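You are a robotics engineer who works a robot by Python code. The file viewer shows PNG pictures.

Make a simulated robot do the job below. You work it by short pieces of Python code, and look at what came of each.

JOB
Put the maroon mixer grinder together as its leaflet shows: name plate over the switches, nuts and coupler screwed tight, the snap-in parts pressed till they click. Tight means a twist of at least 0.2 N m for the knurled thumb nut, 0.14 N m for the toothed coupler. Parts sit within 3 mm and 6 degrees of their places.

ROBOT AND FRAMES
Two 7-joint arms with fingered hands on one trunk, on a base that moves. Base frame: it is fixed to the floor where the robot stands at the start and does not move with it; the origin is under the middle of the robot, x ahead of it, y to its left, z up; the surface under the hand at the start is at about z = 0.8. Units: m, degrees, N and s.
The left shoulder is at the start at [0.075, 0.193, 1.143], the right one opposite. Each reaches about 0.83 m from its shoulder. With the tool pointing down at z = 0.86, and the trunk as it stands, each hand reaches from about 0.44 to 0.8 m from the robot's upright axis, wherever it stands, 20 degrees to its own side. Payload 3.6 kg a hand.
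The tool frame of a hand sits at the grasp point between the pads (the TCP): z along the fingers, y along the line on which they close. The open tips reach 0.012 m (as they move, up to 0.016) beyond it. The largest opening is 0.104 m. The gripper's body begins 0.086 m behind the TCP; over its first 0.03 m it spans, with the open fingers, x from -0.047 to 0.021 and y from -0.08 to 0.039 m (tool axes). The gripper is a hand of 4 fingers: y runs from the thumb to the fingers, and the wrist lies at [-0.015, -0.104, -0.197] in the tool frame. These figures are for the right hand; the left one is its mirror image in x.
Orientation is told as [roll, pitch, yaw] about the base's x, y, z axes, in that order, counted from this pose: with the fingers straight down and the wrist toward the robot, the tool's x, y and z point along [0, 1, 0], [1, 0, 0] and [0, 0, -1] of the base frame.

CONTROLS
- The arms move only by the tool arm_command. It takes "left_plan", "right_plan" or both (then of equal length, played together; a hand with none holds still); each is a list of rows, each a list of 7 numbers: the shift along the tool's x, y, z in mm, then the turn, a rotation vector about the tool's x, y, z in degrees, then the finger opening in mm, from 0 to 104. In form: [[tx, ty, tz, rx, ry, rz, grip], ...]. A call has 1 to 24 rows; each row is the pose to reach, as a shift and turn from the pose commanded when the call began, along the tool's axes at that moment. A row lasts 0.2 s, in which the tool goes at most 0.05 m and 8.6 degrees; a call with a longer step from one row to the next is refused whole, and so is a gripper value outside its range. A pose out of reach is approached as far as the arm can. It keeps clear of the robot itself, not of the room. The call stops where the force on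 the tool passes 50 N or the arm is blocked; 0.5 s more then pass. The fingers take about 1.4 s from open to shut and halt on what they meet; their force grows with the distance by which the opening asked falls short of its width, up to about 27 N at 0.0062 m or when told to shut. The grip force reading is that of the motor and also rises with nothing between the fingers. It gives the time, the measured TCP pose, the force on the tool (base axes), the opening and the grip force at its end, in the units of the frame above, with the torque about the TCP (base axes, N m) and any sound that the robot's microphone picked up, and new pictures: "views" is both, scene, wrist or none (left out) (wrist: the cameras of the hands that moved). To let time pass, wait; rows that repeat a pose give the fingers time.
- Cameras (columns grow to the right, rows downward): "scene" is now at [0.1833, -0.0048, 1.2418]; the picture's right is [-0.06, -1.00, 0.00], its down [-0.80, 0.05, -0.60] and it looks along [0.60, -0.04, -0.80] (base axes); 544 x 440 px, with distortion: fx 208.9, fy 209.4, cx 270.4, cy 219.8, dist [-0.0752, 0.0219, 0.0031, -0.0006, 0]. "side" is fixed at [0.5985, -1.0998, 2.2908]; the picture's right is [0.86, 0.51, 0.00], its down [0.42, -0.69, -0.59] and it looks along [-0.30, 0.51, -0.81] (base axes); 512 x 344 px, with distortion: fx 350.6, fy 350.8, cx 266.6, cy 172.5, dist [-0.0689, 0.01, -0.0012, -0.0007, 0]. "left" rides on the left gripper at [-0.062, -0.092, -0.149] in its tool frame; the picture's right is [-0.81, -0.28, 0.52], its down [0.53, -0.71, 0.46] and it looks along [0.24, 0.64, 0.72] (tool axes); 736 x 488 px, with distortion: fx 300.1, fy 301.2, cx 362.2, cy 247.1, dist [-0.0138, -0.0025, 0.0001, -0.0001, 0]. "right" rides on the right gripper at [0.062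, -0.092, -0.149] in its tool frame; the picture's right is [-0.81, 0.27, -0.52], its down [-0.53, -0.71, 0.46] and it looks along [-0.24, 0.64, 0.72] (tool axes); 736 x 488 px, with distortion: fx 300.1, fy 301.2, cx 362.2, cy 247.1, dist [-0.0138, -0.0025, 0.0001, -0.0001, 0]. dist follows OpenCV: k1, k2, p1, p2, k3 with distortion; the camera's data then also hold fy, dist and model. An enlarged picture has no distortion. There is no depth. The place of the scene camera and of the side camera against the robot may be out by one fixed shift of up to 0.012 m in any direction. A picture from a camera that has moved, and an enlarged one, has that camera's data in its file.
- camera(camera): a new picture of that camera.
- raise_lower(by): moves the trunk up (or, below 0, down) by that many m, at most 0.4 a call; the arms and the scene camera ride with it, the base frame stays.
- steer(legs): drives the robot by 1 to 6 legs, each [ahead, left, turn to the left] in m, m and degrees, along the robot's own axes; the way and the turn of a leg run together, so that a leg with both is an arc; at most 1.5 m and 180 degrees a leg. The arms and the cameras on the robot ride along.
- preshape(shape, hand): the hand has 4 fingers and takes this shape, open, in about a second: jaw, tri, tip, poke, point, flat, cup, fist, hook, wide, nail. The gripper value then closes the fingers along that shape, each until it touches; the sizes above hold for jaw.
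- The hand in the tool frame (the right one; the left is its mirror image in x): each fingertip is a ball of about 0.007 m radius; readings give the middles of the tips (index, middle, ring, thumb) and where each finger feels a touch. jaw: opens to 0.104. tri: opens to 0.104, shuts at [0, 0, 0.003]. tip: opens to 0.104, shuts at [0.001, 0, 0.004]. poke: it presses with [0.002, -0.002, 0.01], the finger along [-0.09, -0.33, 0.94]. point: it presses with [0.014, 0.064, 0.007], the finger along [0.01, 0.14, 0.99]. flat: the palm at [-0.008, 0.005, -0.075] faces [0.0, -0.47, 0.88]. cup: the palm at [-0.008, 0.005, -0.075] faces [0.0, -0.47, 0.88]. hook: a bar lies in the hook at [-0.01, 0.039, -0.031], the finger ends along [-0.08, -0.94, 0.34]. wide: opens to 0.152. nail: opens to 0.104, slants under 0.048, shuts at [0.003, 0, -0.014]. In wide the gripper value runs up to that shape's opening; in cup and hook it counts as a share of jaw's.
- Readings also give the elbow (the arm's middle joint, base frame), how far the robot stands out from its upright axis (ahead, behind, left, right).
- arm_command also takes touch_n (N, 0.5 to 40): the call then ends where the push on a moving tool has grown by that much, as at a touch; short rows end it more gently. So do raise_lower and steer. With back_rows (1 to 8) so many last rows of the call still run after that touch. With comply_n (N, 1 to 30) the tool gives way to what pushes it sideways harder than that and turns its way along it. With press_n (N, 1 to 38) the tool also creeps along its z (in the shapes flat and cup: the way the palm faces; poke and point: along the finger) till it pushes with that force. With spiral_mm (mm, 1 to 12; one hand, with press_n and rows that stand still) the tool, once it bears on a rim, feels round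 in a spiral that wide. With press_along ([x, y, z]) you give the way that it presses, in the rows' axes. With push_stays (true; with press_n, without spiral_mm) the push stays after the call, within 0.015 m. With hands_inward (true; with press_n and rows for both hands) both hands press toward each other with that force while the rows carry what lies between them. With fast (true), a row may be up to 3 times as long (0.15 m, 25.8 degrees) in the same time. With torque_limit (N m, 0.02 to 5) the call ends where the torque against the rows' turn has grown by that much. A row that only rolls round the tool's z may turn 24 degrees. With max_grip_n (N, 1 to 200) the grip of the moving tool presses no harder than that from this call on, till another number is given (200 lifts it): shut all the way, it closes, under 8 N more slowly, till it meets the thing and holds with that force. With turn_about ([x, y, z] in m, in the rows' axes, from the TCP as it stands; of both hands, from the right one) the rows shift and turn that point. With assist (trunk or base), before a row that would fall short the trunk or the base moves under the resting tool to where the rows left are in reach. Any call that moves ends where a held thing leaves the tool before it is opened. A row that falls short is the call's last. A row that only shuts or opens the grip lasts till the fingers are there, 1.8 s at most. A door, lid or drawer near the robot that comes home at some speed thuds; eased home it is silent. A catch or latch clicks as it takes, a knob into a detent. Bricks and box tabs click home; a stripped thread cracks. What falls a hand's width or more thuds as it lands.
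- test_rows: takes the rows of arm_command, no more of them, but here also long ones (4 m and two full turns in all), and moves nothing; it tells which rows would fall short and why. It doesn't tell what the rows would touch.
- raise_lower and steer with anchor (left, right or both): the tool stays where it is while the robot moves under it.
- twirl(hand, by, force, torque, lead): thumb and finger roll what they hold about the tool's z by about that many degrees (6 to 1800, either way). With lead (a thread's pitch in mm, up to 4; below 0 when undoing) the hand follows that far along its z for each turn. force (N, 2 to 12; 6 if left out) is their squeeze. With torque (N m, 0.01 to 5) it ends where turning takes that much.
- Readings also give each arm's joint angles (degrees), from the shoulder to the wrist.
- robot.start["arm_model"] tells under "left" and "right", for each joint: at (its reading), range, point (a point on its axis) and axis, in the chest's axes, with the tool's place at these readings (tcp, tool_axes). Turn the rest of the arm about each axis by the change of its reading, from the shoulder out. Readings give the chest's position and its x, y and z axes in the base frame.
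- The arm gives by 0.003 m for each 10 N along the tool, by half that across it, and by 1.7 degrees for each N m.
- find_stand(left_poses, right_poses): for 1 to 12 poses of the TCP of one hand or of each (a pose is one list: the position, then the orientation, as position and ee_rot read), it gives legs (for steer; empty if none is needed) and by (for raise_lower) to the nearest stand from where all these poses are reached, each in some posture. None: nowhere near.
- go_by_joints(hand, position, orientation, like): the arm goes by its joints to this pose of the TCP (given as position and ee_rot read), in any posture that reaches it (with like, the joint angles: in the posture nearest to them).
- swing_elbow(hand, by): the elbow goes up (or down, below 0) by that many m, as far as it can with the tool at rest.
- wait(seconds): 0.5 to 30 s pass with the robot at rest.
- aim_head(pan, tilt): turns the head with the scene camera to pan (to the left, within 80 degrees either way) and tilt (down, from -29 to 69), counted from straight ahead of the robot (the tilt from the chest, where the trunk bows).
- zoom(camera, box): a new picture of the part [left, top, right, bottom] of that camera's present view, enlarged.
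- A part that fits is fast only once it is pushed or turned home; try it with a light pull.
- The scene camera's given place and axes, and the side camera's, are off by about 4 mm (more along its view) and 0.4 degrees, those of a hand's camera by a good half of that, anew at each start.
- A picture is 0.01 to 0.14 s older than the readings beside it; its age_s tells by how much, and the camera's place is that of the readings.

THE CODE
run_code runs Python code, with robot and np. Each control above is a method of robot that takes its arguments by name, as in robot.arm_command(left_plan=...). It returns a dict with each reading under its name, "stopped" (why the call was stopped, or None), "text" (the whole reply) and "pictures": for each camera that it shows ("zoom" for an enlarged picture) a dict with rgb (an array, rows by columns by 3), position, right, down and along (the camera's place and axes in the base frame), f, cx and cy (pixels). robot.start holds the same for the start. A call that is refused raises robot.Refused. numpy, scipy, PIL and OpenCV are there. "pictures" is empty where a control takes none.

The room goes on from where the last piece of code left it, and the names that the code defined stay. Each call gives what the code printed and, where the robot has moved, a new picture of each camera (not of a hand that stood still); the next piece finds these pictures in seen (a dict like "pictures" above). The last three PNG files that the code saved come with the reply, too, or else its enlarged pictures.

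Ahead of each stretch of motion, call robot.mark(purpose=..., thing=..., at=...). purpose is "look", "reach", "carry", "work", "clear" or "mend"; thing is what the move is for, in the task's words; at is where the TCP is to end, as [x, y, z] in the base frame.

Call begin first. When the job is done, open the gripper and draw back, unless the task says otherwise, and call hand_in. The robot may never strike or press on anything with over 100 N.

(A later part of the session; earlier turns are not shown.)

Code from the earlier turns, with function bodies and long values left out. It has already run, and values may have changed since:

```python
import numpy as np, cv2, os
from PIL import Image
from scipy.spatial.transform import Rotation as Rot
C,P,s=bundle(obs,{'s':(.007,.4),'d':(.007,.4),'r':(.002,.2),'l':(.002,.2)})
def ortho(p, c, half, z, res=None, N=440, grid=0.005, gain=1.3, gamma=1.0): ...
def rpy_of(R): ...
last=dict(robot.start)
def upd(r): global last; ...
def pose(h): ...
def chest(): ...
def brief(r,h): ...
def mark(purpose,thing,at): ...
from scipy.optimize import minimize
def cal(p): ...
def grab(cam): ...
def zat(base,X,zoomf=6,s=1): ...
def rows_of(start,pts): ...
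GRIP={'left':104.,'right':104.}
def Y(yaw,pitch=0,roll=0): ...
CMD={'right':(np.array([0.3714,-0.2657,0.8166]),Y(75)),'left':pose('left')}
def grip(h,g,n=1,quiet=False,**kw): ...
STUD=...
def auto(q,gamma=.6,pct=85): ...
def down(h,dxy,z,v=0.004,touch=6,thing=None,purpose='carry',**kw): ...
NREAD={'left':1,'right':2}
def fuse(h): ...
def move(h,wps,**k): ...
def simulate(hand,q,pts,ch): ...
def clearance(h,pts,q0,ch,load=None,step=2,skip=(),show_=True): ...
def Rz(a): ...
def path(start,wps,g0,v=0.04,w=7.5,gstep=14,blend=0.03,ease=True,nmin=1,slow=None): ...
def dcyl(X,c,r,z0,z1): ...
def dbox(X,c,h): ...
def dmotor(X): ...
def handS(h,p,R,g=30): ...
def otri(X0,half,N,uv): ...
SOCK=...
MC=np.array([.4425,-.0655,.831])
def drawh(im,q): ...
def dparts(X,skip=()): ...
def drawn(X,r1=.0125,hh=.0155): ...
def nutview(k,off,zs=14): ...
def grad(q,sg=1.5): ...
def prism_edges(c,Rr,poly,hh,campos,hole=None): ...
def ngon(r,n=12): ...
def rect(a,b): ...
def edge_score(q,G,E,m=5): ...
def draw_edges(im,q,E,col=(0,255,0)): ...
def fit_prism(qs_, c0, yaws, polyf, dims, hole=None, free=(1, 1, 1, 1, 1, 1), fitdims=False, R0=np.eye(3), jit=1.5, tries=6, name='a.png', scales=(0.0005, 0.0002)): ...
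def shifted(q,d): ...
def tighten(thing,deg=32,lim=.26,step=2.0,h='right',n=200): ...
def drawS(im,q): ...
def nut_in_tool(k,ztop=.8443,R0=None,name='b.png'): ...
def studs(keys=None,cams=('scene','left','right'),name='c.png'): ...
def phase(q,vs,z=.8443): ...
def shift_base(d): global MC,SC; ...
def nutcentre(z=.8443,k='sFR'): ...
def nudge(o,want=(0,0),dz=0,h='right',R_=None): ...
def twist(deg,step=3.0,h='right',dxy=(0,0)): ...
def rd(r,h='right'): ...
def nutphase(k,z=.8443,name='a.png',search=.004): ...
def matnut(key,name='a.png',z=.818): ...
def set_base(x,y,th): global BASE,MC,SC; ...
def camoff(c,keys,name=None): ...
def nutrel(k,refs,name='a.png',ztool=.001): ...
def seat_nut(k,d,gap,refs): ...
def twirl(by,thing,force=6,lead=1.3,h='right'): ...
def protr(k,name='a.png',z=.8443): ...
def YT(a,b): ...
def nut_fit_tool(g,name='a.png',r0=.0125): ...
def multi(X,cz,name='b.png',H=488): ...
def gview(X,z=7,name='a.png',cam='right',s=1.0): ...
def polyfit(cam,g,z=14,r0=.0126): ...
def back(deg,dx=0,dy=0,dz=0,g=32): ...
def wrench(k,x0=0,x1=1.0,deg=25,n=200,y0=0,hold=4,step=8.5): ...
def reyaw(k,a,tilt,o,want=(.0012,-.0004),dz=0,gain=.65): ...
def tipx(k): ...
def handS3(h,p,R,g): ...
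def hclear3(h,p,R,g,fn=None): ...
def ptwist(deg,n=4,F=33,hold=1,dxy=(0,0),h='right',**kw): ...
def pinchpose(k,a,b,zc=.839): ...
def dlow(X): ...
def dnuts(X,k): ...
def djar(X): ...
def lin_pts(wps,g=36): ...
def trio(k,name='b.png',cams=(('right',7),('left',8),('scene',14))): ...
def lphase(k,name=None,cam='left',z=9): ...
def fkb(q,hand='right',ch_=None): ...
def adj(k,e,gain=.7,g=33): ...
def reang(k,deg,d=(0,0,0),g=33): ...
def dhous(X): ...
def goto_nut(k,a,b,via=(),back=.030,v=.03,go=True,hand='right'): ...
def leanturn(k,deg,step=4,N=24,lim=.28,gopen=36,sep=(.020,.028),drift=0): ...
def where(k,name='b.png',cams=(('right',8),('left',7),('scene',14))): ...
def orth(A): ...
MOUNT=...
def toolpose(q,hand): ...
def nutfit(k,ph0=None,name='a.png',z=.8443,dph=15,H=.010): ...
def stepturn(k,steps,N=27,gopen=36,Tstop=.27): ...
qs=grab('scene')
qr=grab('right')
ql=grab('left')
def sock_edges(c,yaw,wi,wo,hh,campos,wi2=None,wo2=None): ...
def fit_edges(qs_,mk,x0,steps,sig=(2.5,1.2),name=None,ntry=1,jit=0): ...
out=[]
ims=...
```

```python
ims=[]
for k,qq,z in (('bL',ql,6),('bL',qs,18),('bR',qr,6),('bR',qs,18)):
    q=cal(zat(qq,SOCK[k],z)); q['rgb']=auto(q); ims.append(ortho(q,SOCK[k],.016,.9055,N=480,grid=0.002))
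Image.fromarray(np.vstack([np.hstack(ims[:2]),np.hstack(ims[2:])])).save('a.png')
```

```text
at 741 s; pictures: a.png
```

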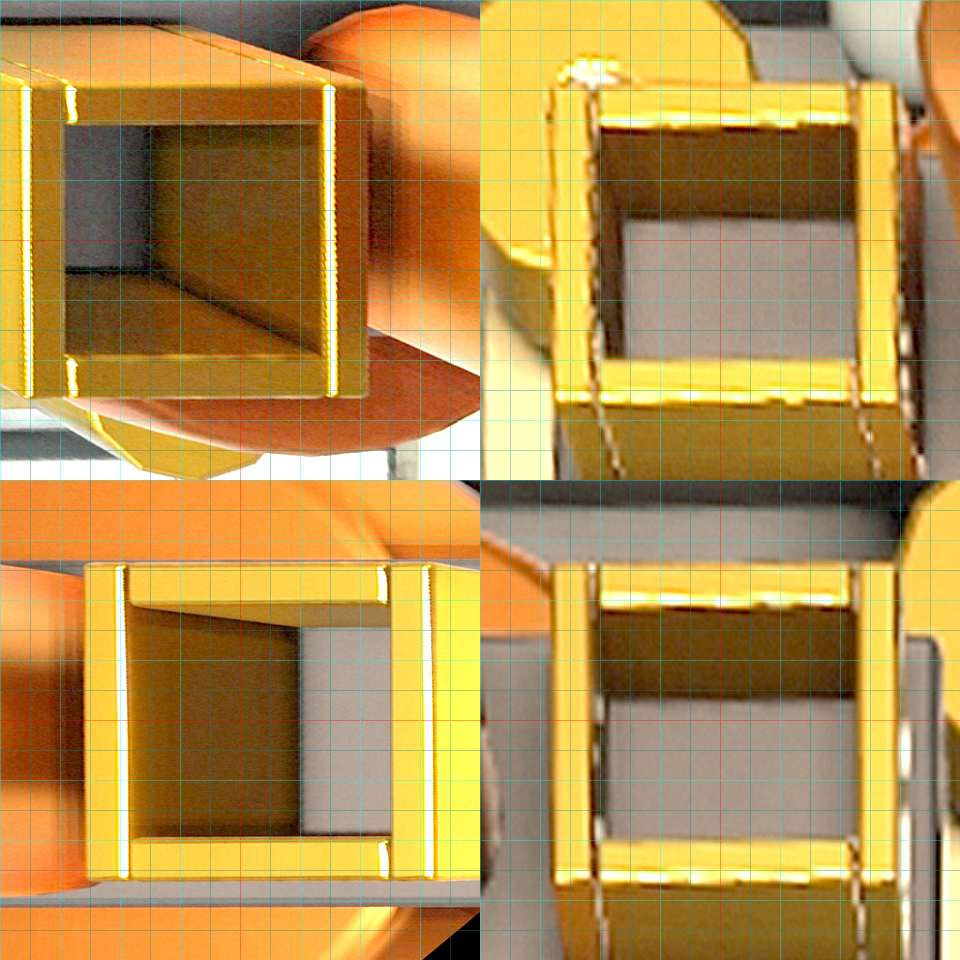

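```python
h='right'; ch=chest(); qR=np.array(last['right_joint angles'])
for k in ('bL','bR'): SOCK[k][2]=.9055
def ballpose(C,R): return np.array(C)-R@np.array([0,0,.0033])
for k,a,b in (('bR',0,0),('bL',180,0),('bL',0,-25),('bL',0,-32),('bL',0,-38)):
    R=YT(a,b); p=ballpose([*SOCK[k][:2],.8955+.023-.005],R)
    S=handS(h,p,R,26); dm=min((min(dcyl(X,MC,.011,.83,.9266),dcyl(X,MC,.004,.83,.972))-r,n) for n,X,r in S)
    pts=path(pose(h),[(p+[0,0,.03],R,30),(p,R,30)],30,v=.03,w=7); o=simulate(h,qR,pts,ch); q,e,m,J=o[-1]
    print(k,a,b,f'shaft {dm[0]*1000:.0f} {dm[1]}','q',np.round(q).astype(int),'err',round(e*1000,1),'marg',round(m),round(min(x[2] for x in o)),'elbow',np.round(J[3],2),'wrist',np.round(J[5],2))
    _=clearance(h,[pts[-1]],q,ch,show_=False,skip=('motor',))
for k,a,b in (('br1f',-9.5,0),('br1f',-9.5,-32),('br2f',-45.4,0),('br2f',134.6,0)):
    R=YT(a,b); p=ballpose(P[k][0]-[0,0,.005],R); S=handS(h,p,R,30)
    dm=min((min(dmotor(X),dparts(X,skip=(k[:3],)),min(dcyl(X,STUD[j],.0125,.83,.8467) for j in STUD))-r,n) for n,X,r in S)
    pts=path(pose(h),[(p+[0,0,.03],R,30),(p,R,30)],30,v=.03,w=7); o=simulate(h,qR,pts,ch); q,e,m,J=o[-1]
    print(k,a,b,f'clear {dm[0]*1000:.0f} {dm[1]}','q',np.round(q).astype(int),'err',round(e*1000,1),'marg',round(m),'elbow',np.round(J[3],2),'wrist',np.round(J[5],2))
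```

```text
bR 0 0 shaft 16 tip q [ 44   8 -50 112  -3 -99  49] err 0.0 marg 16 13 elbow [ 0.2  -0.33  0.99] wrist [ 0.34 -0.11  1.11]
  min: wall/cam@0 376, back/pip@0 377, leaf/tip@0 172, housing/cam@0 255, jar/thenar@0 141, table/elbow@0 136, trunk/@0 120 | margin 16 err 0.0
bL 180 0 shaft 16 tip q [  85  -18  -62   26   75 -112 -136] err 0.0 marg 3 0 elbow [ 0.32 -0.19  1.16] wrist [ 0.55 -0.02  1.11]
  min: wall/wrist@0 345, back/wrist@0 276, leaf/wrist@0 163, housing/ringf@0 194, jar/ringf@0 61, table/pip@0 136, trunk/@0 132 | margin 3 err 0.0
bL 0 -25 shaft 9 ringt q [  57  -10  -66   86  -14 -112   48] err 0.0 marg 3 0 elbow [ 0.24 -0.23  1.03] wrist [0.34 0.03 1.1 ]
  min: wall/cam@0 257, back/pip@0 377, leaf/tip@0 171, housing/cam@0 140, jar/thenar@0 65, table/pip@0 129, trunk/@0 111 | margin 3 err 0.0
bL 0 -32 shaft 15 ringt q [  54  -15  -63   80  -24 -112   40] err 0.0 marg 3 0 elbow [ 0.23 -0.2   1.03] wrist [0.34 0.06 1.09]
  min: wall/cam@0 244, back/pip@0 377, leaf/tip@0 170, housing/cam@0 121, jar/thenar@0 59, table/pip@0 126, trunk/@0 91 | margin 3 err 0.0
bL 0 -38 shaft 16 tip q [  52  -19  -61   73  -32 -112   35] err 0.0 marg 3 0 elbow [ 0.21 -0.18  1.03] wrist [0.34 0.07 1.08]
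  min: wall/cam@0 234, back/pip@0 377, leaf/pip@0 169, housing/cam@0 106, jar/thenar@0 53, table/pip@0 123, trunk/@0 75 | margin 3 err 0.0
br1f -9.5 0 clear 18 tk q [ 32  17 -36 105  -5 -81  48] err 0.0 marg 34 elbow [ 0.14 -0.39  0.97] wrist [ 0.37 -0.21  1.02]
br1f -9.5 -32 clear 19 cam q [  47    9  -57   88  -19 -102   46] err 0.0 marg 13 elbow [ 0.21 -0.33  1.  ] wrist [ 0.38 -0.1   1.  ]
br2f -45.4 0 clear 16 tip q [ 24  15 -30 112 -21 -99  71] err 0.0 marg 16 elbow [ 0.1  -0.37  0.96] wrist [ 0.34 -0.22  1.02]
br2f 134.6 0 clear 16 tip q [  56   30  -42   72   80 -101 -108] err 0.0 marg 14 elbow [ 0.23 -0.45  1.05] wrist [ 0.51 -0.35  1.02]
at 741 s; pictures: none, as the robot has not moved
```

```python
def move2(L,Rr,hold=1,**kw):
    pts={'left':path(CMD['left'],L[0],GRIP['left'],**L[1]),'right':path(CMD['right'],Rr[0],GRIP['right'],**Rr[1])}
    n=max(map(len,pts.values()))+hold
    for k in pts: pts[k]+= [pts[k][-1]]*(n-len(pts[k]))
    idx=np.unique(np.round(np.linspace(0,n-1,min(n,24))).astype(int))
    t=robot.test_rows(**{k+'_plan':rows_of(CMD[k],[pts[k][i] for i in idx]) for k in pts})['text']
    if 'would fall short' in t: raise RuntimeError(t)
    i=0
    while i<n:
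        m=n-i if n-i<=24 else (n-i+1)//2 if n-i<=48 else 24
        r=upd(robot.arm_command(**{k+'_plan':rows_of(CMD[k],pts[k][i:i+m]) for k in pts},**kw)); i+=m
        for k in pts: CMD[k]=pts[k][i-1][:2]; GRIP[k]=pts[k][i-1][2]
        if r['stopped']:
            for k in pts: CMD[k]=pose(k); NREAD[k]=1
            break
    for k in pts:
        if not r['stopped']: fuse(k)
        brief(r,k)
    return r
def hmin(hand,pts,fn): return [(round(a_*1000),n) for a_,n in [min((fn(X)-r_,n) for n,X,r_ in handS(hand,p_,R_,g_)) for p_,R_,g_ in pts]]
def dall(X,skip=()): return min(dmotor(X),djar(X),dhous(X),dparts(X,skip),min(dcyl(X,STUD[j],.0125,.83,.8467) for j in STUD))
for k in ('br1','br2'): P[k]=P[k+'f'][0].copy()
cL,RL=CMD['left']; cR,RR=CMD['right']
Rb=Y(-45.4); tb=ballpose(P['br2']-[0,0,.0055],Rb)
WR=([(cR+[.006,-.010,.026],RR,38),(np.array([.48,-.20,.885]),YT(0,20),34),(tb+[0,0,.045],Rb,30),(tb+[0,0,.018],Rb,28)],dict(v=.03,w=7,blend=.02,slow=[.5,1,1,.4]))
WL=([(cL+[.004,.006,.028],RL,38),(np.array([.49,.05,.96]),YT(-45,-12),38)],dict(v=.025,w=6,blend=.02,slow=[.5,1]))
for hh,W in (('right',WR),('left',WL)):
    pts=path(CMD[hh],W[0],GRIP[hh],**W[1]); print(hmin(hh,pts,dall)); _=clearance(hh,pts,np.array(last[hh+'_joint angles']),chest(),skip=('motor',),show_=False)
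```

```text
[(5, 'tip'), (13, 'tip'), (18, 'tip'), (25, 'tip'), (37, 'tip'), (44, 'tip'), (43, 'tip'), (43, 'tip'), (40, 'tip'), (39, 'tip'), (43, 'tip'), (42, 'tip'), (38, 'tip'), (32, 'tip'), (27, 'tip'), (18, 'tip'), (10, 'tip'), (7, 'tip')]
  min: wall/tip@0 457, back/mcp@1 302, leaf/ringf@0 74, housing/tip@0 287, jar/tip@0 179, table/ringf@0 45, trunk/@17 85 | margin 9 err 0.1
[(5, 'tip'), (9, 'tip'), (17, 'tip'), (29, 'tip'), (43, 'tip'), (36, 'tk'), (32, 'tk'), (33, 'tip'), (34, 'tip'), (35, 'tip')]
  min: wall/elbow@9 53, back/wrist@2 246, leaf/mcp@0 64, housing/wrist@0 50, jar/tip@7 36, table/ringf@0 49, trunk/@0 190 | margin 21 err 0.1
at 741 s; pictures: none, as the robot has not moved
```

```python
mark('reach','brush',tb+[0,0,.018])
r=move2(WL,WR)
def boxfit(hand,c0,yaw,dims,name='a.png',zoom=7,free=(1,1,0,1),extra=None):
    q_=zat(grab(hand),c0-[0,0,dims[2]/2],zoom); q=cal(q_); p,R=toolpose(q_,hand)
    def mk(x,q):
        c=c0+x[:3]/1000; E=prism_edges(c,Rz(yaw+x[3]),rect(*dims[:2]),dims[2],q['position'])
        return E
    x,s,_=fit_edges([q],mk,[0,0,0,0],np.array([1,1,1,2.])*free,sig=(6,3,1.5),ntry=12,jit=1.5,name=name)
    c=c0+x[:3]/1000; o=R.T@(c-p); pf,_=fkb(last[hand+'_joint angles'],hand,chest())
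    print('top',np.round(c,4),'yaw',round(yaw+x[3],1),'in tool',np.round(o*1000,1),'rel yaw',round(yaw+x[3]-rpy_of(R)[2],1),'score',round(s,2),'| z pic/pose/fk',round(p[2],4),pose(hand)[0][2],round(pf[2],4))
    return o,yaw+x[3]-rpy_of(R)[2],c
o,dy,c=boxfit('right',P['br2'],-45.4,(.014,.016,.023))
```

```text
t=744.9 stop=None pos=[0.49, 0.05, 0.9596] rot=[-12.2, 0.0, -44.9] F=[0.3, 0.7, 0.6] T=[-0.01, 0.01, 0.01] w=0.0368 g=0.1
   q=[48.4, 36.8, -21.0, 99.0, 68.1, -81.0, -13.7] elbow=[0.1985, 0.2556, 1.0566]
   > left joints allow a turn about the tool's z of: [150.0, -180.0]
   > right joints allow a turn about the tool's z of: [60.0, -280.0]
t=744.9 stop=None pos=[0.421, -0.2833, 0.8431] rot=[0.2, 0.2, -45.4] F=[0.0, -0.6, -0.1] T=[-0.01, -0.02, -0.03] w=0.0263 g=0.1
   q=[23.7, 13.4, -28.1, 114.0, -21.1, -101.1, 68.2] elbow=[0.1003, -0.3653, 0.9595]
   > left joints allow a turn about the tool's z of: [150.0, -180.0]
   > right joints allow a turn about the tool's z of: [60.0, -280.0]
top [ 0.4197 -0.2837  0.8294] yaw -48.5 in tool [ 0.1  0.2 14.3] rel yaw -3.1 score 2.28 | z pic/pose/fk 0.8437 0.8431 0.8431
at 745 s; pictures: scene, right, left, side, a.png
```

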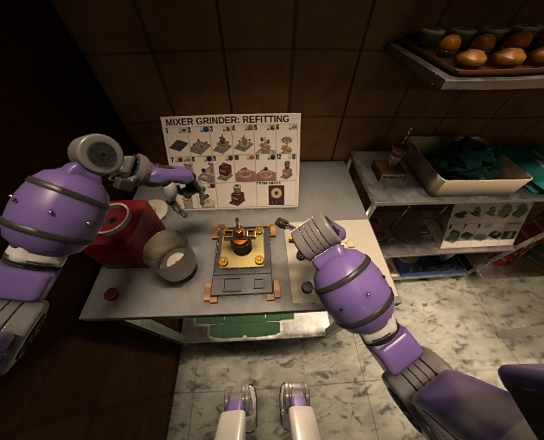

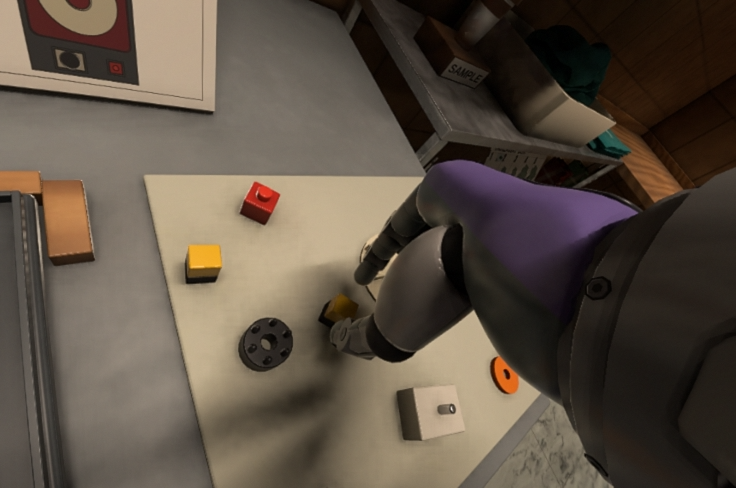

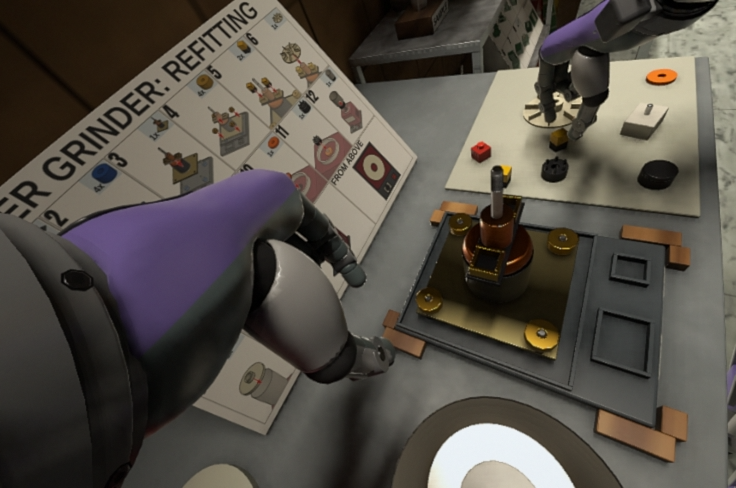

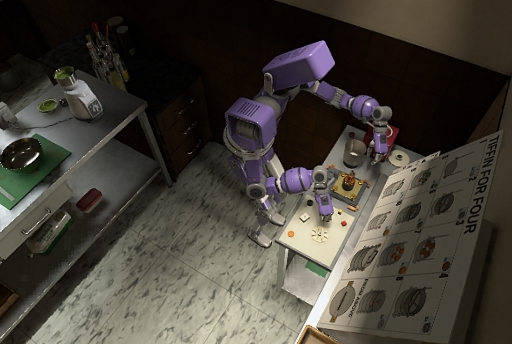

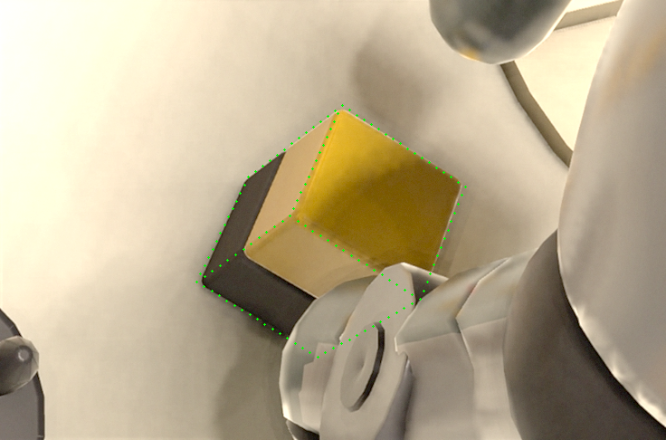

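```python
c,Rc=CMD[h]; t=c+Rc@np.array([-.0005,.0003,0]); t[2]=c[2]-.0163
mark('reach','brush',t)
r=move(h,[(t,Rz(-1.5)@Rc,24)],v=.007,hold=1)
o,dy,cc=boxfit('right',np.array([*P['br2'][:2],.8287]),-46,(.014,.016,.0222))
```

```text
t=746.0 stop=None pos=[0.4197, -0.2849, 0.8278] rot=[0.2, 0.3, -46.8] F=[-0.1, 0.6, -0.1] T=[0.01, 0.0, -0.02] w=0.0231 g=0.1
   q=[22.8, 13.0, -27.9, 111.5, -22.0, -98.9, 70.1] elbow=[0.0928, -0.3659, 0.9601]
   > right joints allow a turn about the tool's z of: [70.0, -280.0]
   meas-cmd [-1.2 -0.3 -0.1]
top [ 0.4204 -0.2863  0.8287] yaw -48.0 in tool [0.9 0.3 1. ] rel yaw -1.3 score 2.1 | z pic/pose/fk 0.8297 0.8278 0.8277
at 746 s; pictures: scene, right, side, a.png
```

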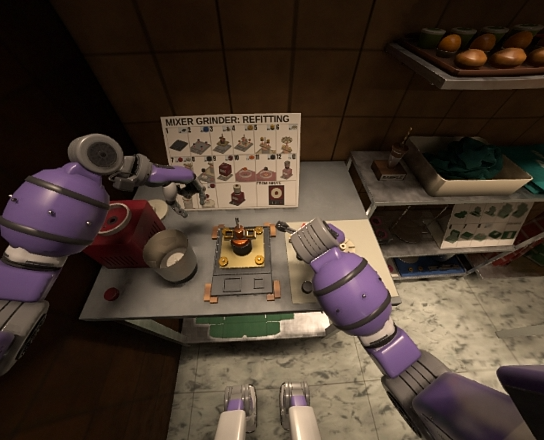

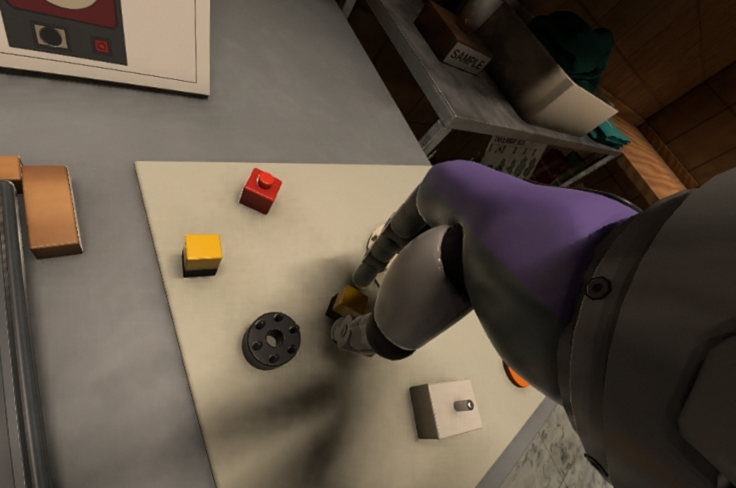

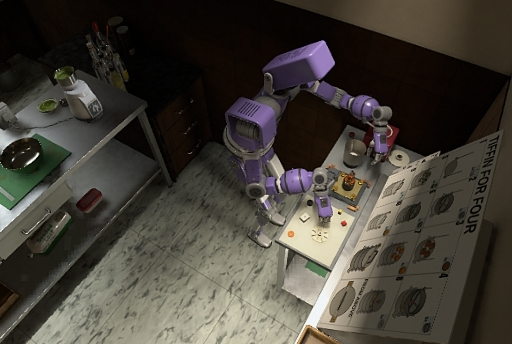

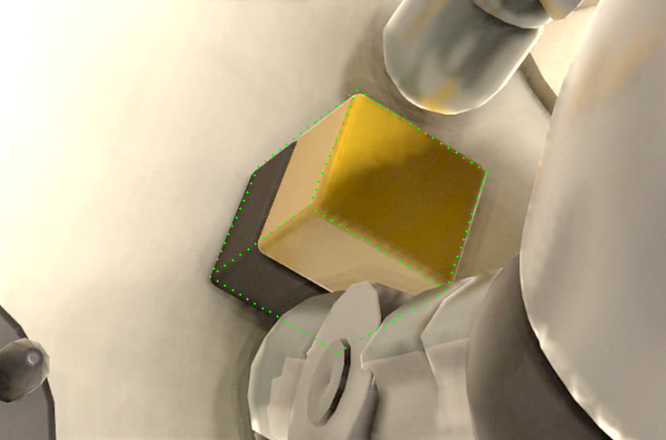

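```python
r=grip(h,0,max_grip_n=12); print(r.get('right_touch'))
ZB=fkb(last[h+'_joint angles'],h,chest())[0][2]-.8065; print('bottom below TCP',ZB)
def heldfit(hand,dims,o0,name='a.png',zoom=7,free=(1,1,0,1,1,1),band=None,ntry=10):
    # box held in the hand; o0 = centre of its bottom face in the tool frame; returns bottom centre and turn in the tool frame
    b=grab(hand); p,R=toolpose(b,hand); q_=zat(b,p+R@(np.array(o0)-[0,0,dims[2]/2]),zoom); q=cal(q_); p,R=toolpose(q_,hand)
    F=np.diag([1,-1,-1.])
    def un(x): return np.array(o0)+x[:3]/1000, Rot.from_euler('xyz',x[3:6],degrees=True).as_matrix()
    def mk(x,q):
        ob,Rr=un(x); Rw=R@Rr@F; top=p+R@ob+Rw[:,2]*dims[2]
        E=prism_edges(top,Rw,rect(*dims[:2]),dims[2],q['position'])
        if band: E2=prism_edges(top,Rw,rect(*dims[:2]),band,q['position']); E=np.vstack([E,E2[[i for i in range(len(E2)) if abs((E2[i].mean(0)-top)@Rw[:,2]+band)<1e-5]]])
        return E
    x,s,_=fit_edges([q],mk,np.zeros(6),np.array([1,1,1,2,2,2.])*free,sig=(6,3,1.5),ntry=ntry,jit=1.2,name=name)
    ob,Rr=un(x); print('bottom in tool',np.round(ob*1000,1),'turn',np.round(x[3:6],1),'score',round(s,2)); return ob,Rr
ob,Rr=heldfit(h,(.016,.014,.0222),[.001,0,ZB],band=.012)
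```

```text
t=747.5 stop=None pos=[0.4199, -0.2853, 0.8279] rot=[0.2, 0.3, -46.7] F=[0.1, 0.0, 0.2] T=[-0.01, 0.0, 0.0] w=0.0088 g=12.3
   q=[22.9, 13.0, -27.9, 111.6, -21.9, -98.9, 70.0] elbow=[0.0928, -0.3659, 0.9601]
   > right_touch: [[0.0016, 0.0059, 0.0041], -, -, [-0.0001, -0.0083, 0.0034]]
   > right joints allow a turn about the tool's z of: [70.0, -280.0]
   tips [[0.001, 0.0093, 0.005], [-0.0091, -0.0027, -0.0542], [-0.0253, -0.0067, -0.0602], [-0.0005, -0.0126, 0.0032]]
[[0.0016, 0.0059, 0.0041], None, None, [-0.0001, -0.0083, 0.0034]]
bottom below TCP 0.022140452548096268
bottom in tool [ 1.6 -2.7 22.1] turn [ 9.5  2.2 -0.4] score 2.07
at 748 s; pictures: scene, right, side, a.png
```

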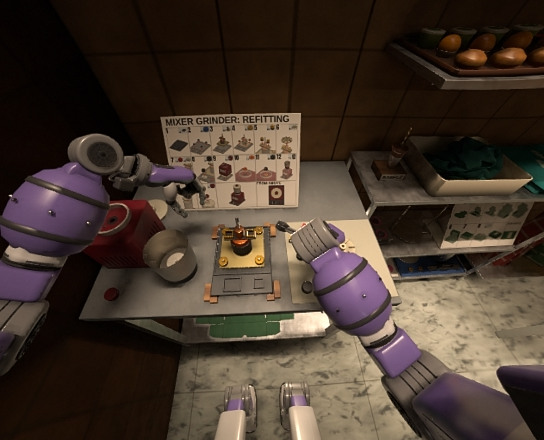

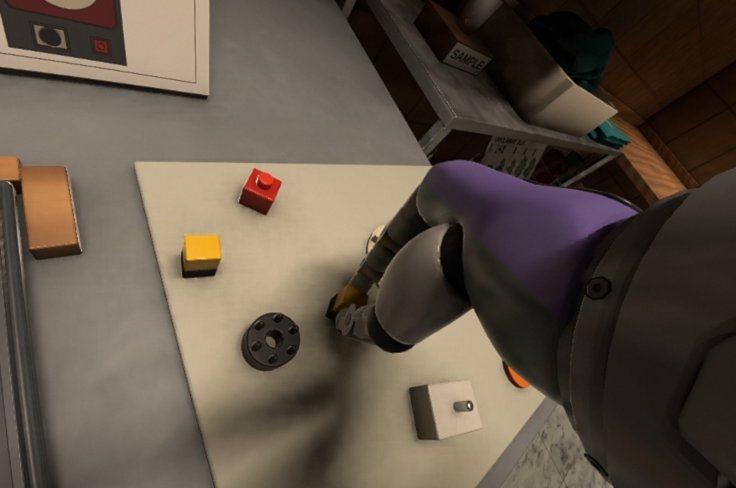

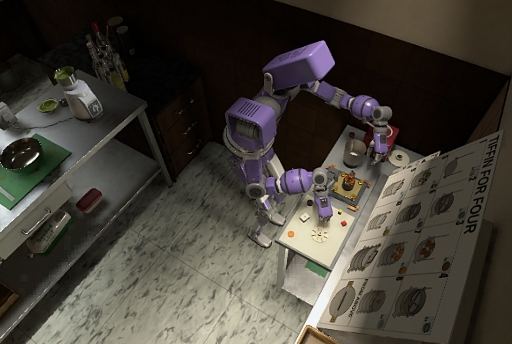

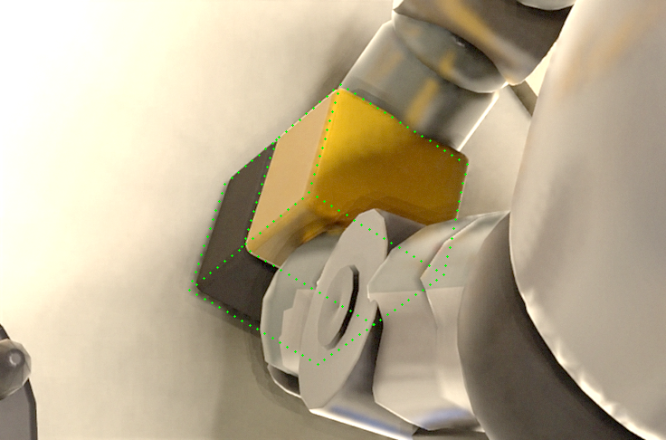

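```python
NEUT={'right':np.array([.001,-.0004,0]),'left':np.zeros(3)}
def place_pose(hand,B,yaw,ob,Rr): R=Y(yaw)@Rr.T; return np.array(B)-R@(ob-NEUT[hand]),R
def sockfit(hand,k,name='b.png',zoom=7,dims=(.0157,.0176,.0025,.010),z=None,yaw=0.4,ntry=14):
    c0=SOCK[k].copy(); q_=zat(grab(hand),c0+[0,0,.004],zoom); q=cal(q_); p,R=toolpose(q_,hand); a,b,w,hh=dims
    x,s,_=fit_edges([q],lambda x,q:sock_edges(c0+[x[0]/1000,x[1]/1000,0],yaw+x[2],a,a+2*w,hh,q['position'],b,b+2*w),[0,0,0],[1,1,.7],sig=(6,3,1.5),ntry=ntry,jit=1.6,name=name)
    c=c0+[x[0]/1000,x[1]/1000,0]; return c,yaw+x[2],p,R,s
def relpose(hand,k,ob,Rr,zfk=True,**kw):
    c,yw,p,R,s=sockfit(hand,k,**kw); pf,_=fkb(last[hand+'_joint angles'],hand,chest()); ztrue=.5*pf[2]+.25*p[2]+.25*pose(hand)[0][2]
    cam=p+R@MOUNT[hand][0]; dz=p[2]-ztrue; v=c-cam; c2=c+v/v[2]*dz     # slide along the ray for the better height
    B=p+R@ob; Rp=R@Rr; e=c2-B; tilt=np.degrees(Rp[:2,2]); print('socket - part bottom (mm)',np.round(e*1000,1),'part axis lean (x,y)',np.round(tilt,1),'yaw part',round(rpy_of(Rp)[2],1),'socket',round(yw,1),'score',round(s,2),'z',np.round([p[2],pose(hand)[0][2],pf[2]],4))
    return e,Rp,yw
Rr0=Rot.from_euler('xyz',[8,1.5,0],degrees=True).as_matrix()
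t,Rt=place_pose(h,SOCK['bR']+[0,0,.006],0.4,ob,Rr0)
c,Rc=CMD[h]
wps=[(c+[0,0,.010],Rc,0),(c+[0,.01,.06],Rc,0),(np.array([t[0],t[1]-.045,t[2]+.016]),Rt,0),(t+[0,0,.012],Rt,0),(t,Rt,0)]; sl=[.25,.8,1,.5,.15]
pts=path(CMD[h],wps,0,v=.035,slow=sl,blend=.02); print(hmin(h,[(a,b,12) for a,b,_ in pts],lambda X:dall(X,('br2',))))
print([round(1000*(dall(a+b@(ob-[0,0,.008]),('br2',))-.011)) for a,b,_ in pts])
mark('carry','brush',t)
r=move(h,wps,v=.035,slow=sl,hold=1)
ob,Rr=heldfit(h,(.016,.014,.0222),ob,band=.012)
e,Rp,yw=relpose(h,'bR',ob,Rr)
```

```text
[(20, 'tip'), (25, 'tip'), (42, 'tip'), (56, 'tip'), (66, 'tip'), (73, 'tip'), (80, 'tip'), (68, 'tip'), (54, 'tip'), (42, 'tip'), (34, 'tip'), (29, 'tip'), (19, 'tip'), (15, 'tip'), (14, 'tip'), (13, 'tip')]
[22, 21, 32, 42, 51, 60, 70, 63, 45, 31, 21, 15, 8, 5, 4, 2]
t=751.1 stop=None pos=[0.441, -0.0925, 0.9343] rot=[-1.4, -7.9, 0.2] F=[-0.3, 0.1, -0.5] T=[0.03, 0.0, 0.01] w=0.0087 g=12.2
   q=[38.6, 5.5, -48.9, 116.5, -15.3, -96.5, 44.7] elbow=[0.1733, -0.3159, 0.9743]
   > right_touch: [[0.0013, 0.006, 0.0039], -, -, [0.0016, -0.0079, 0.0029]]
   > right joints allow a turn about the tool's z of: [60.0, -250.0]
   meas-cmd [-1.1  0.3  0.5]
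bottom in tool [ 1.7 -1.6 22.1] turn [5.3 1.  0.9] score 1.75
socket - part bottom (mm) [ 0.  -0.2 -6.2] part axis lean (x,y) [ 2.7 -0.3] yaw part -0.7 socket -0.6 score 1.72 z [0.9344 0.9343 0.9335]
at 751 s; pictures: scene, right, side, a.png, b.png
```

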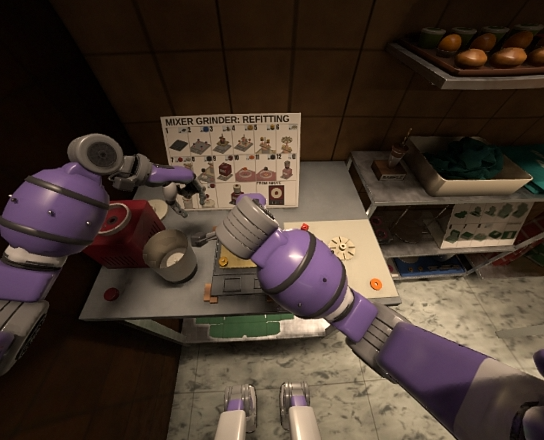

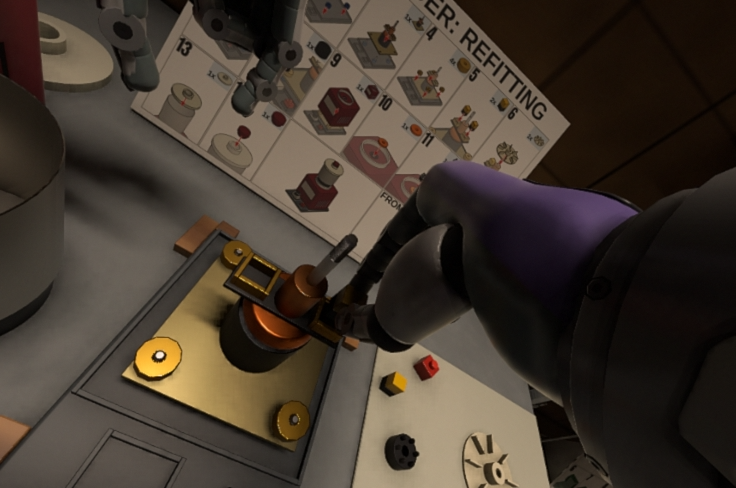

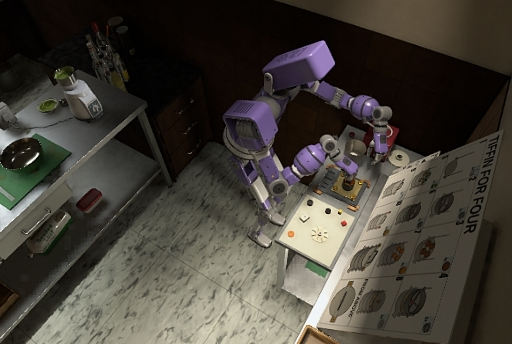

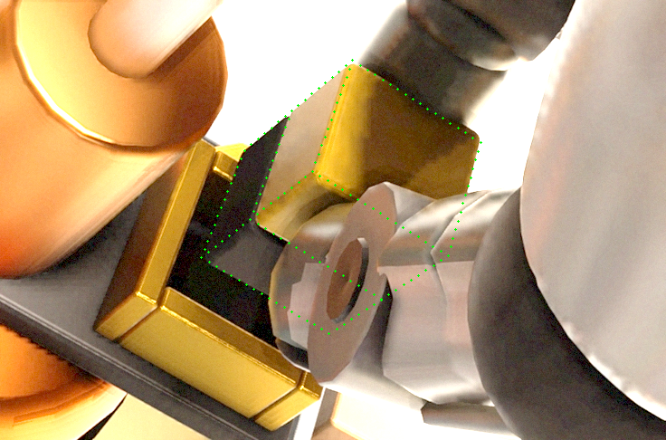

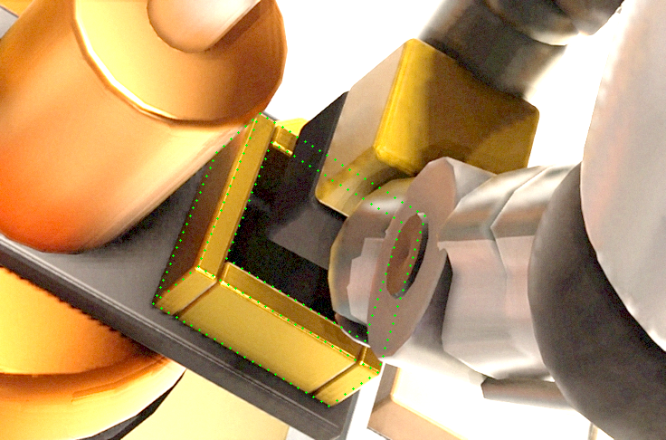

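```python
multi(SOCK['bR']+[0,0,.012],(('left',12),('side',30)),'a.png')
ob,Rr=heldfit(h,(.0158,.0138,.0218),ob,band=.0118,name='b.png')
e,Rp,yw=relpose(h,'bR',ob,Rr,name=None)
```

```text
bottom in tool [ 1.3 -1.1 22.1] turn [ 5.3  1.6 -4.5] score 1.69
socket - part bottom (mm) [-0.4  0.2 -6.3] part axis lean (x,y) [ 2.6 -0.2] yaw part 4.9 socket -0.6 score 1.73 z [0.9344 0.9343 0.9335]
at 751 s; pictures: a.png, b.png
```

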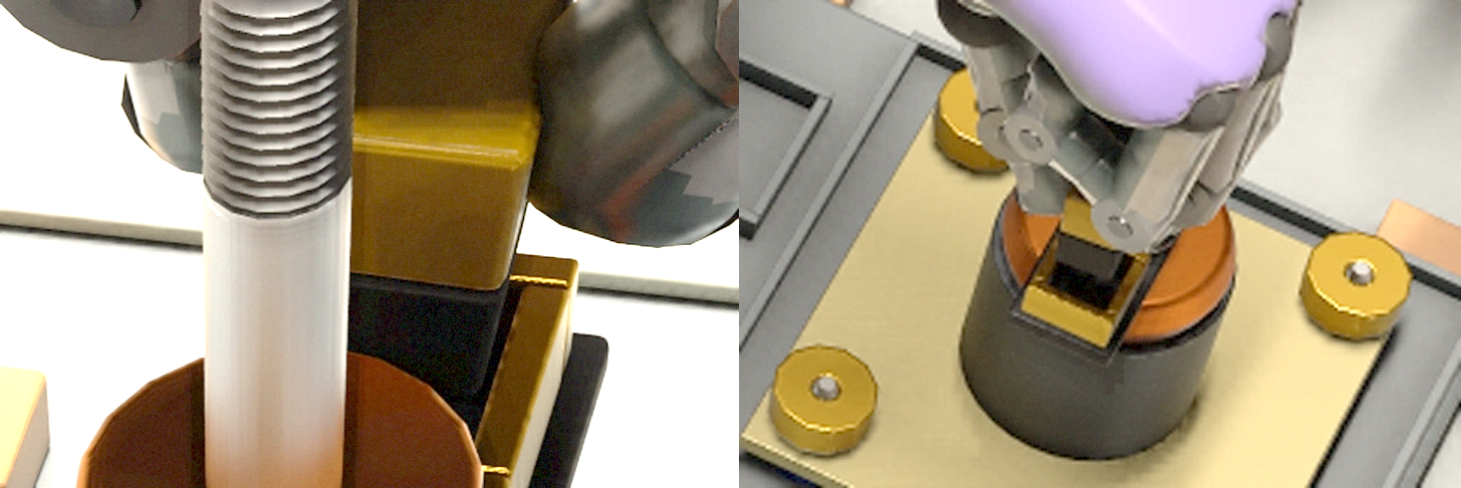

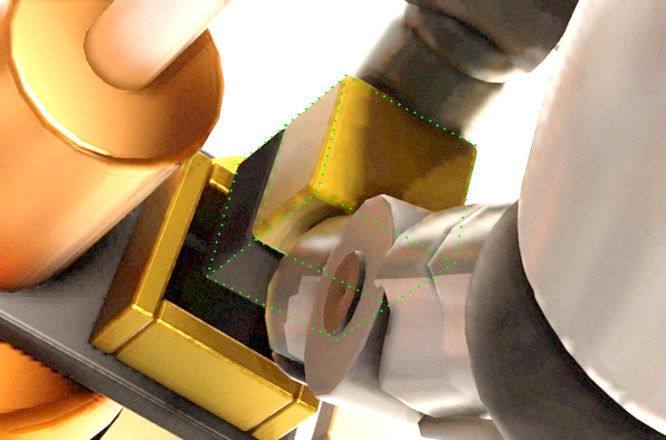

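```python
def heldfit2(hand,dims,o0,r0,others,band=None,name='a.png',zoom=8,ntry=10,zfree=0):
    b=grab(hand); p,R=toolpose(b,hand); mid=p+R@(np.array(o0)-[0,0,dims[2]/2]); q_=zat(b,mid,zoom); qs_=[cal(q_)]+[cal(zat(grab(c),mid,z)) for c,z in others]; p,R=toolpose(q_,hand)
    F=np.diag([1,-1,-1.])
    def un(x): return np.array(o0)+x[:3]/1000, Rot.from_euler('xyz',x[3:6],degrees=True).as_matrix()
    def mk(x,q):
        i=[j for j,a in enumerate(qs_) if a is q][0]; ob,Rr=un(x); Rw=R@Rr@F; top=p+R@ob+Rw[:,2]*dims[2]
        if i: top=top+(q['right']*x[4+2*i]+q['down']*x[5+2*i])/1000
        E=prism_edges(top,Rw,rect(*dims[:2]),dims[2],q['position'])
        if band: E2=prism_edges(top,Rw,rect(*dims[:2]),band,q['position']); E=np.vstack([E,E2[[i for i in range(len(E2)) if abs((E2[i].mean(0)-top)@Rw[:,2]+band)<1e-5]]])
        return E
    x,s,_=fit_edges(qs_,mk,[0,0,0,*r0]+[0,0]*len(others),[.6,.6,zfree,1.5,1.5,2]+[1,1]*len(others),sig=(7,3,1.5),ntry=ntry,jit=1.2,name=name)
    ob,Rr=un(x); print('bottom in tool',np.round(ob*1000,1),'turn',np.round(x[3:6],1),'shifts',np.round(x[6:],1),'score',round(s,2)); return ob,Rr
ob,Rr=heldfit2(h,(.0158,.0138,.0218),ob,(5,1.5,-2),[('left',10),('side',40)],band=.0118,ntry=14)
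e,Rp,yw=relpose(h,'bR',ob,Rr,name=None)
```

```text
bottom in tool [ 1.6 -1.4 22.1] turn [ 5.3  0.3 -0.1] shifts [ 3.  -1.2 -0.2  4.4] score 4.81
socket - part bottom (mm) [-0.   0.1 -6.3] part axis lean (x,y) [ 2.7 -1.1] yaw part 0.3 socket 0.2 score 1.71 z [0.9344 0.9343 0.9335]
at 751 s; pictures: a.png
```

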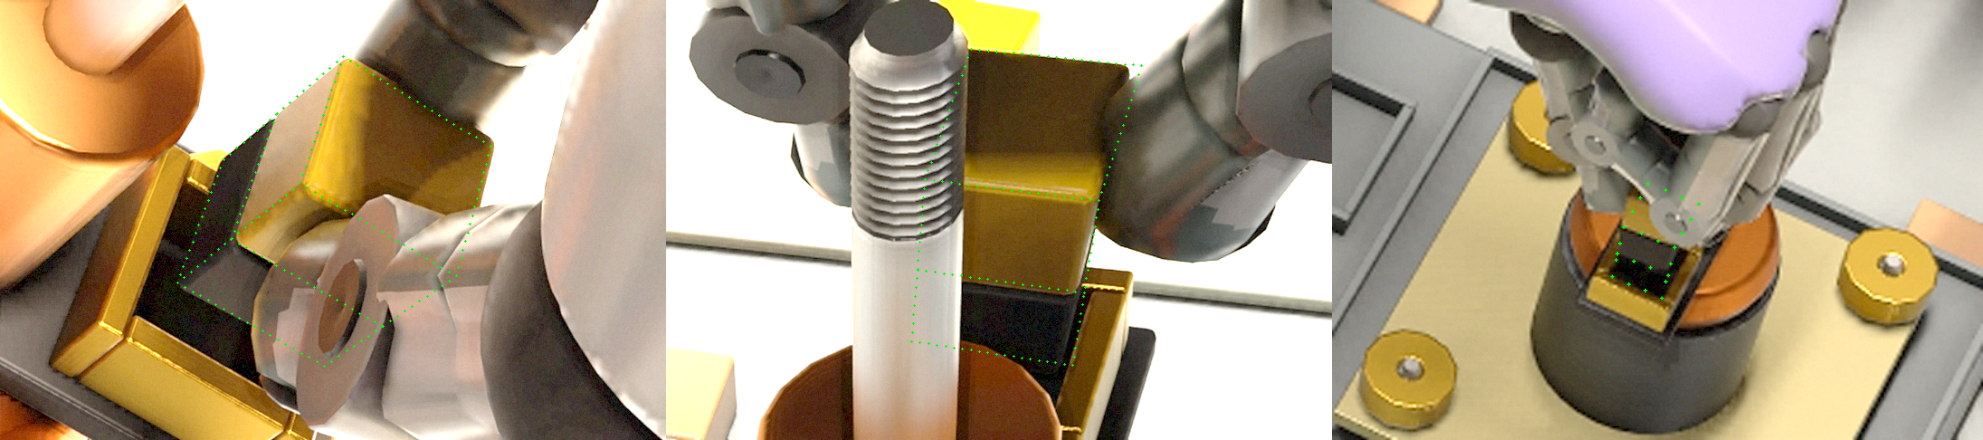

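```python
c,Rc=CMD[h]; z0=fkb(last[h+'_joint angles'],h,chest())[0][2]
r=down(h,(-.0001,0),c[2]-.0175,v=.0035,touch=4.5,thing='brush')
print('went',round((z0-fkb(last[h+'_joint angles'],h,chest())[0][2])*1000,1))
multi(SOCK['bR']+[0,0,.006],(('right',7),('left',10),('side',30)),'a.png',H=400)
```

```text
t=752.7 stop=stopped in row 6 (right hand): the force on the tool changed by as much as was asked; the commanded pose now lies on the row's line, as far along as the tool got pos=[0.4434, -0.0926, 0.9264] rot=[-1.4, -7.9, 0.2] F=[0.1, -0.1, 0.4] T=[-0.03, 0.03, 0.0] w=0.009 g=12.0
   q=[37.9, 5.9, -48.9, 115.6, -15.6, -95.0, 45.0] elbow=[0.166, -0.3153, 0.9739]
   > right_touch: [[0.002, 0.0061, 0.0042], -, -, [0.0025, -0.0066, 0.003]]
   > right joints allow a turn about the tool's z of: [60.0, -250.0]
   > stopped in row 6 (right hand): the force on the tool changed by as much as was asked; the commanded pose now lies on the row's line, as far along as the tool got
   meas-cmd [0. 0. 0.]
went 8.6
at 753 s; pictures: scene, right, side, a.png
```

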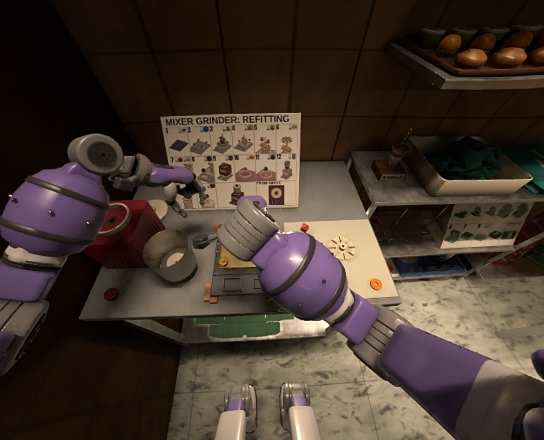

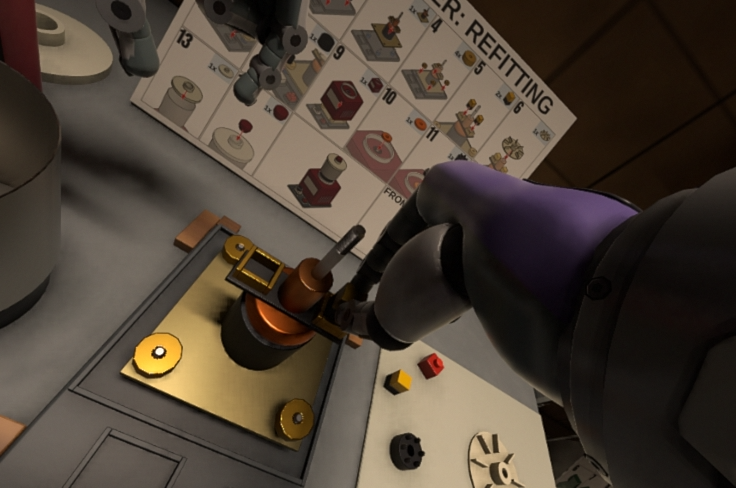

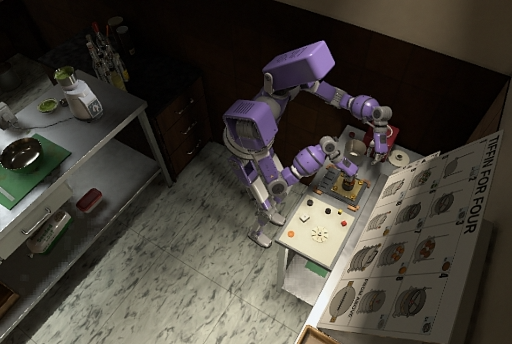

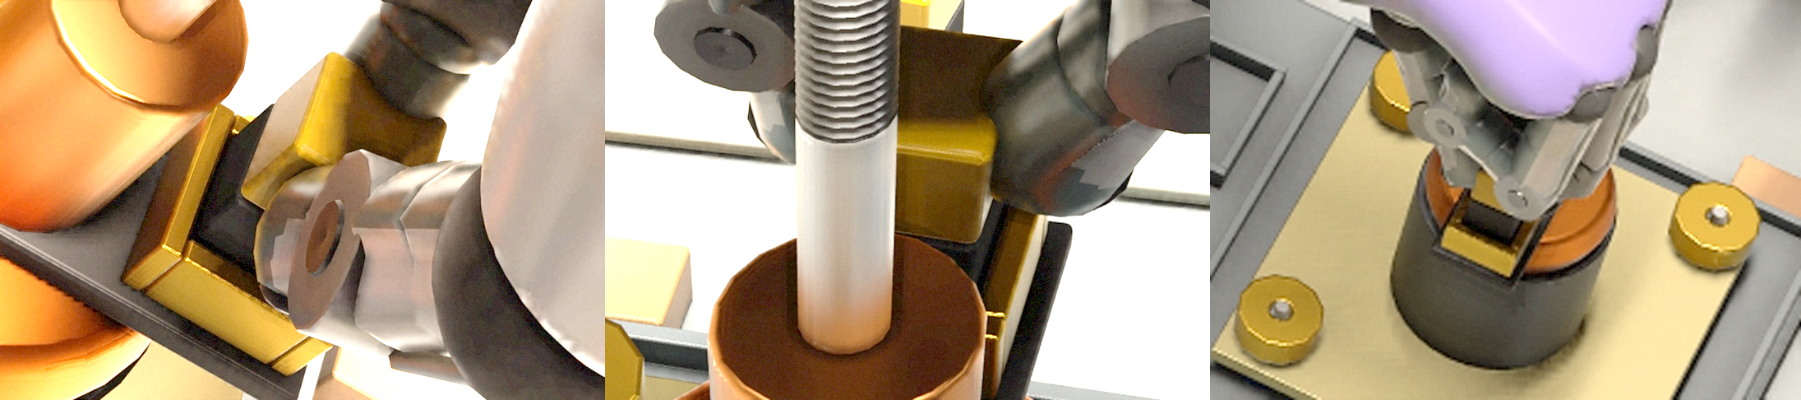

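```python
ob1,Rr1=heldfit2(h,(.0158,.0138,.0218),ob,(5,0.3,0),[('left',10)],band=.0118,ntry=14,zfree=.6)
e,Rp,yw=relpose(h,'bR',ob1,Rr1,name=None)
print(np.round(fkb(last[h+'_joint angles'],h,chest())[0],4), np.round(fkb([38.6,5.5,-48.9,116.5,-15.3,-96.5,44.7],h,chest())[0],4))
q=cal(zat(grab('right'),SOCK['bR']+[-.003,.003,.003],12)); Image.fromarray(cv2.resize(auto(q,gamma=.45),None,fx=1.5,fy=1.5)).save('b.png')
```

```text
bottom in tool [ 3.3 -2.7 19.3] turn [7.3 0.8 4.2] shifts [ 1.  -0.6] score 3.1
socket - part bottom (mm) [ 0.8 -0.7 -0.7] part axis lean (x,y) [ 0.8 -0.2] yaw part -3.8 socket -0.0 score 1.74 z [0.9265 0.9264 0.9249]
[ 0.4429 -0.0941  0.9249] [ 0.4418 -0.0927  0.9333]
at 753 s; pictures: a.png, b.png
```

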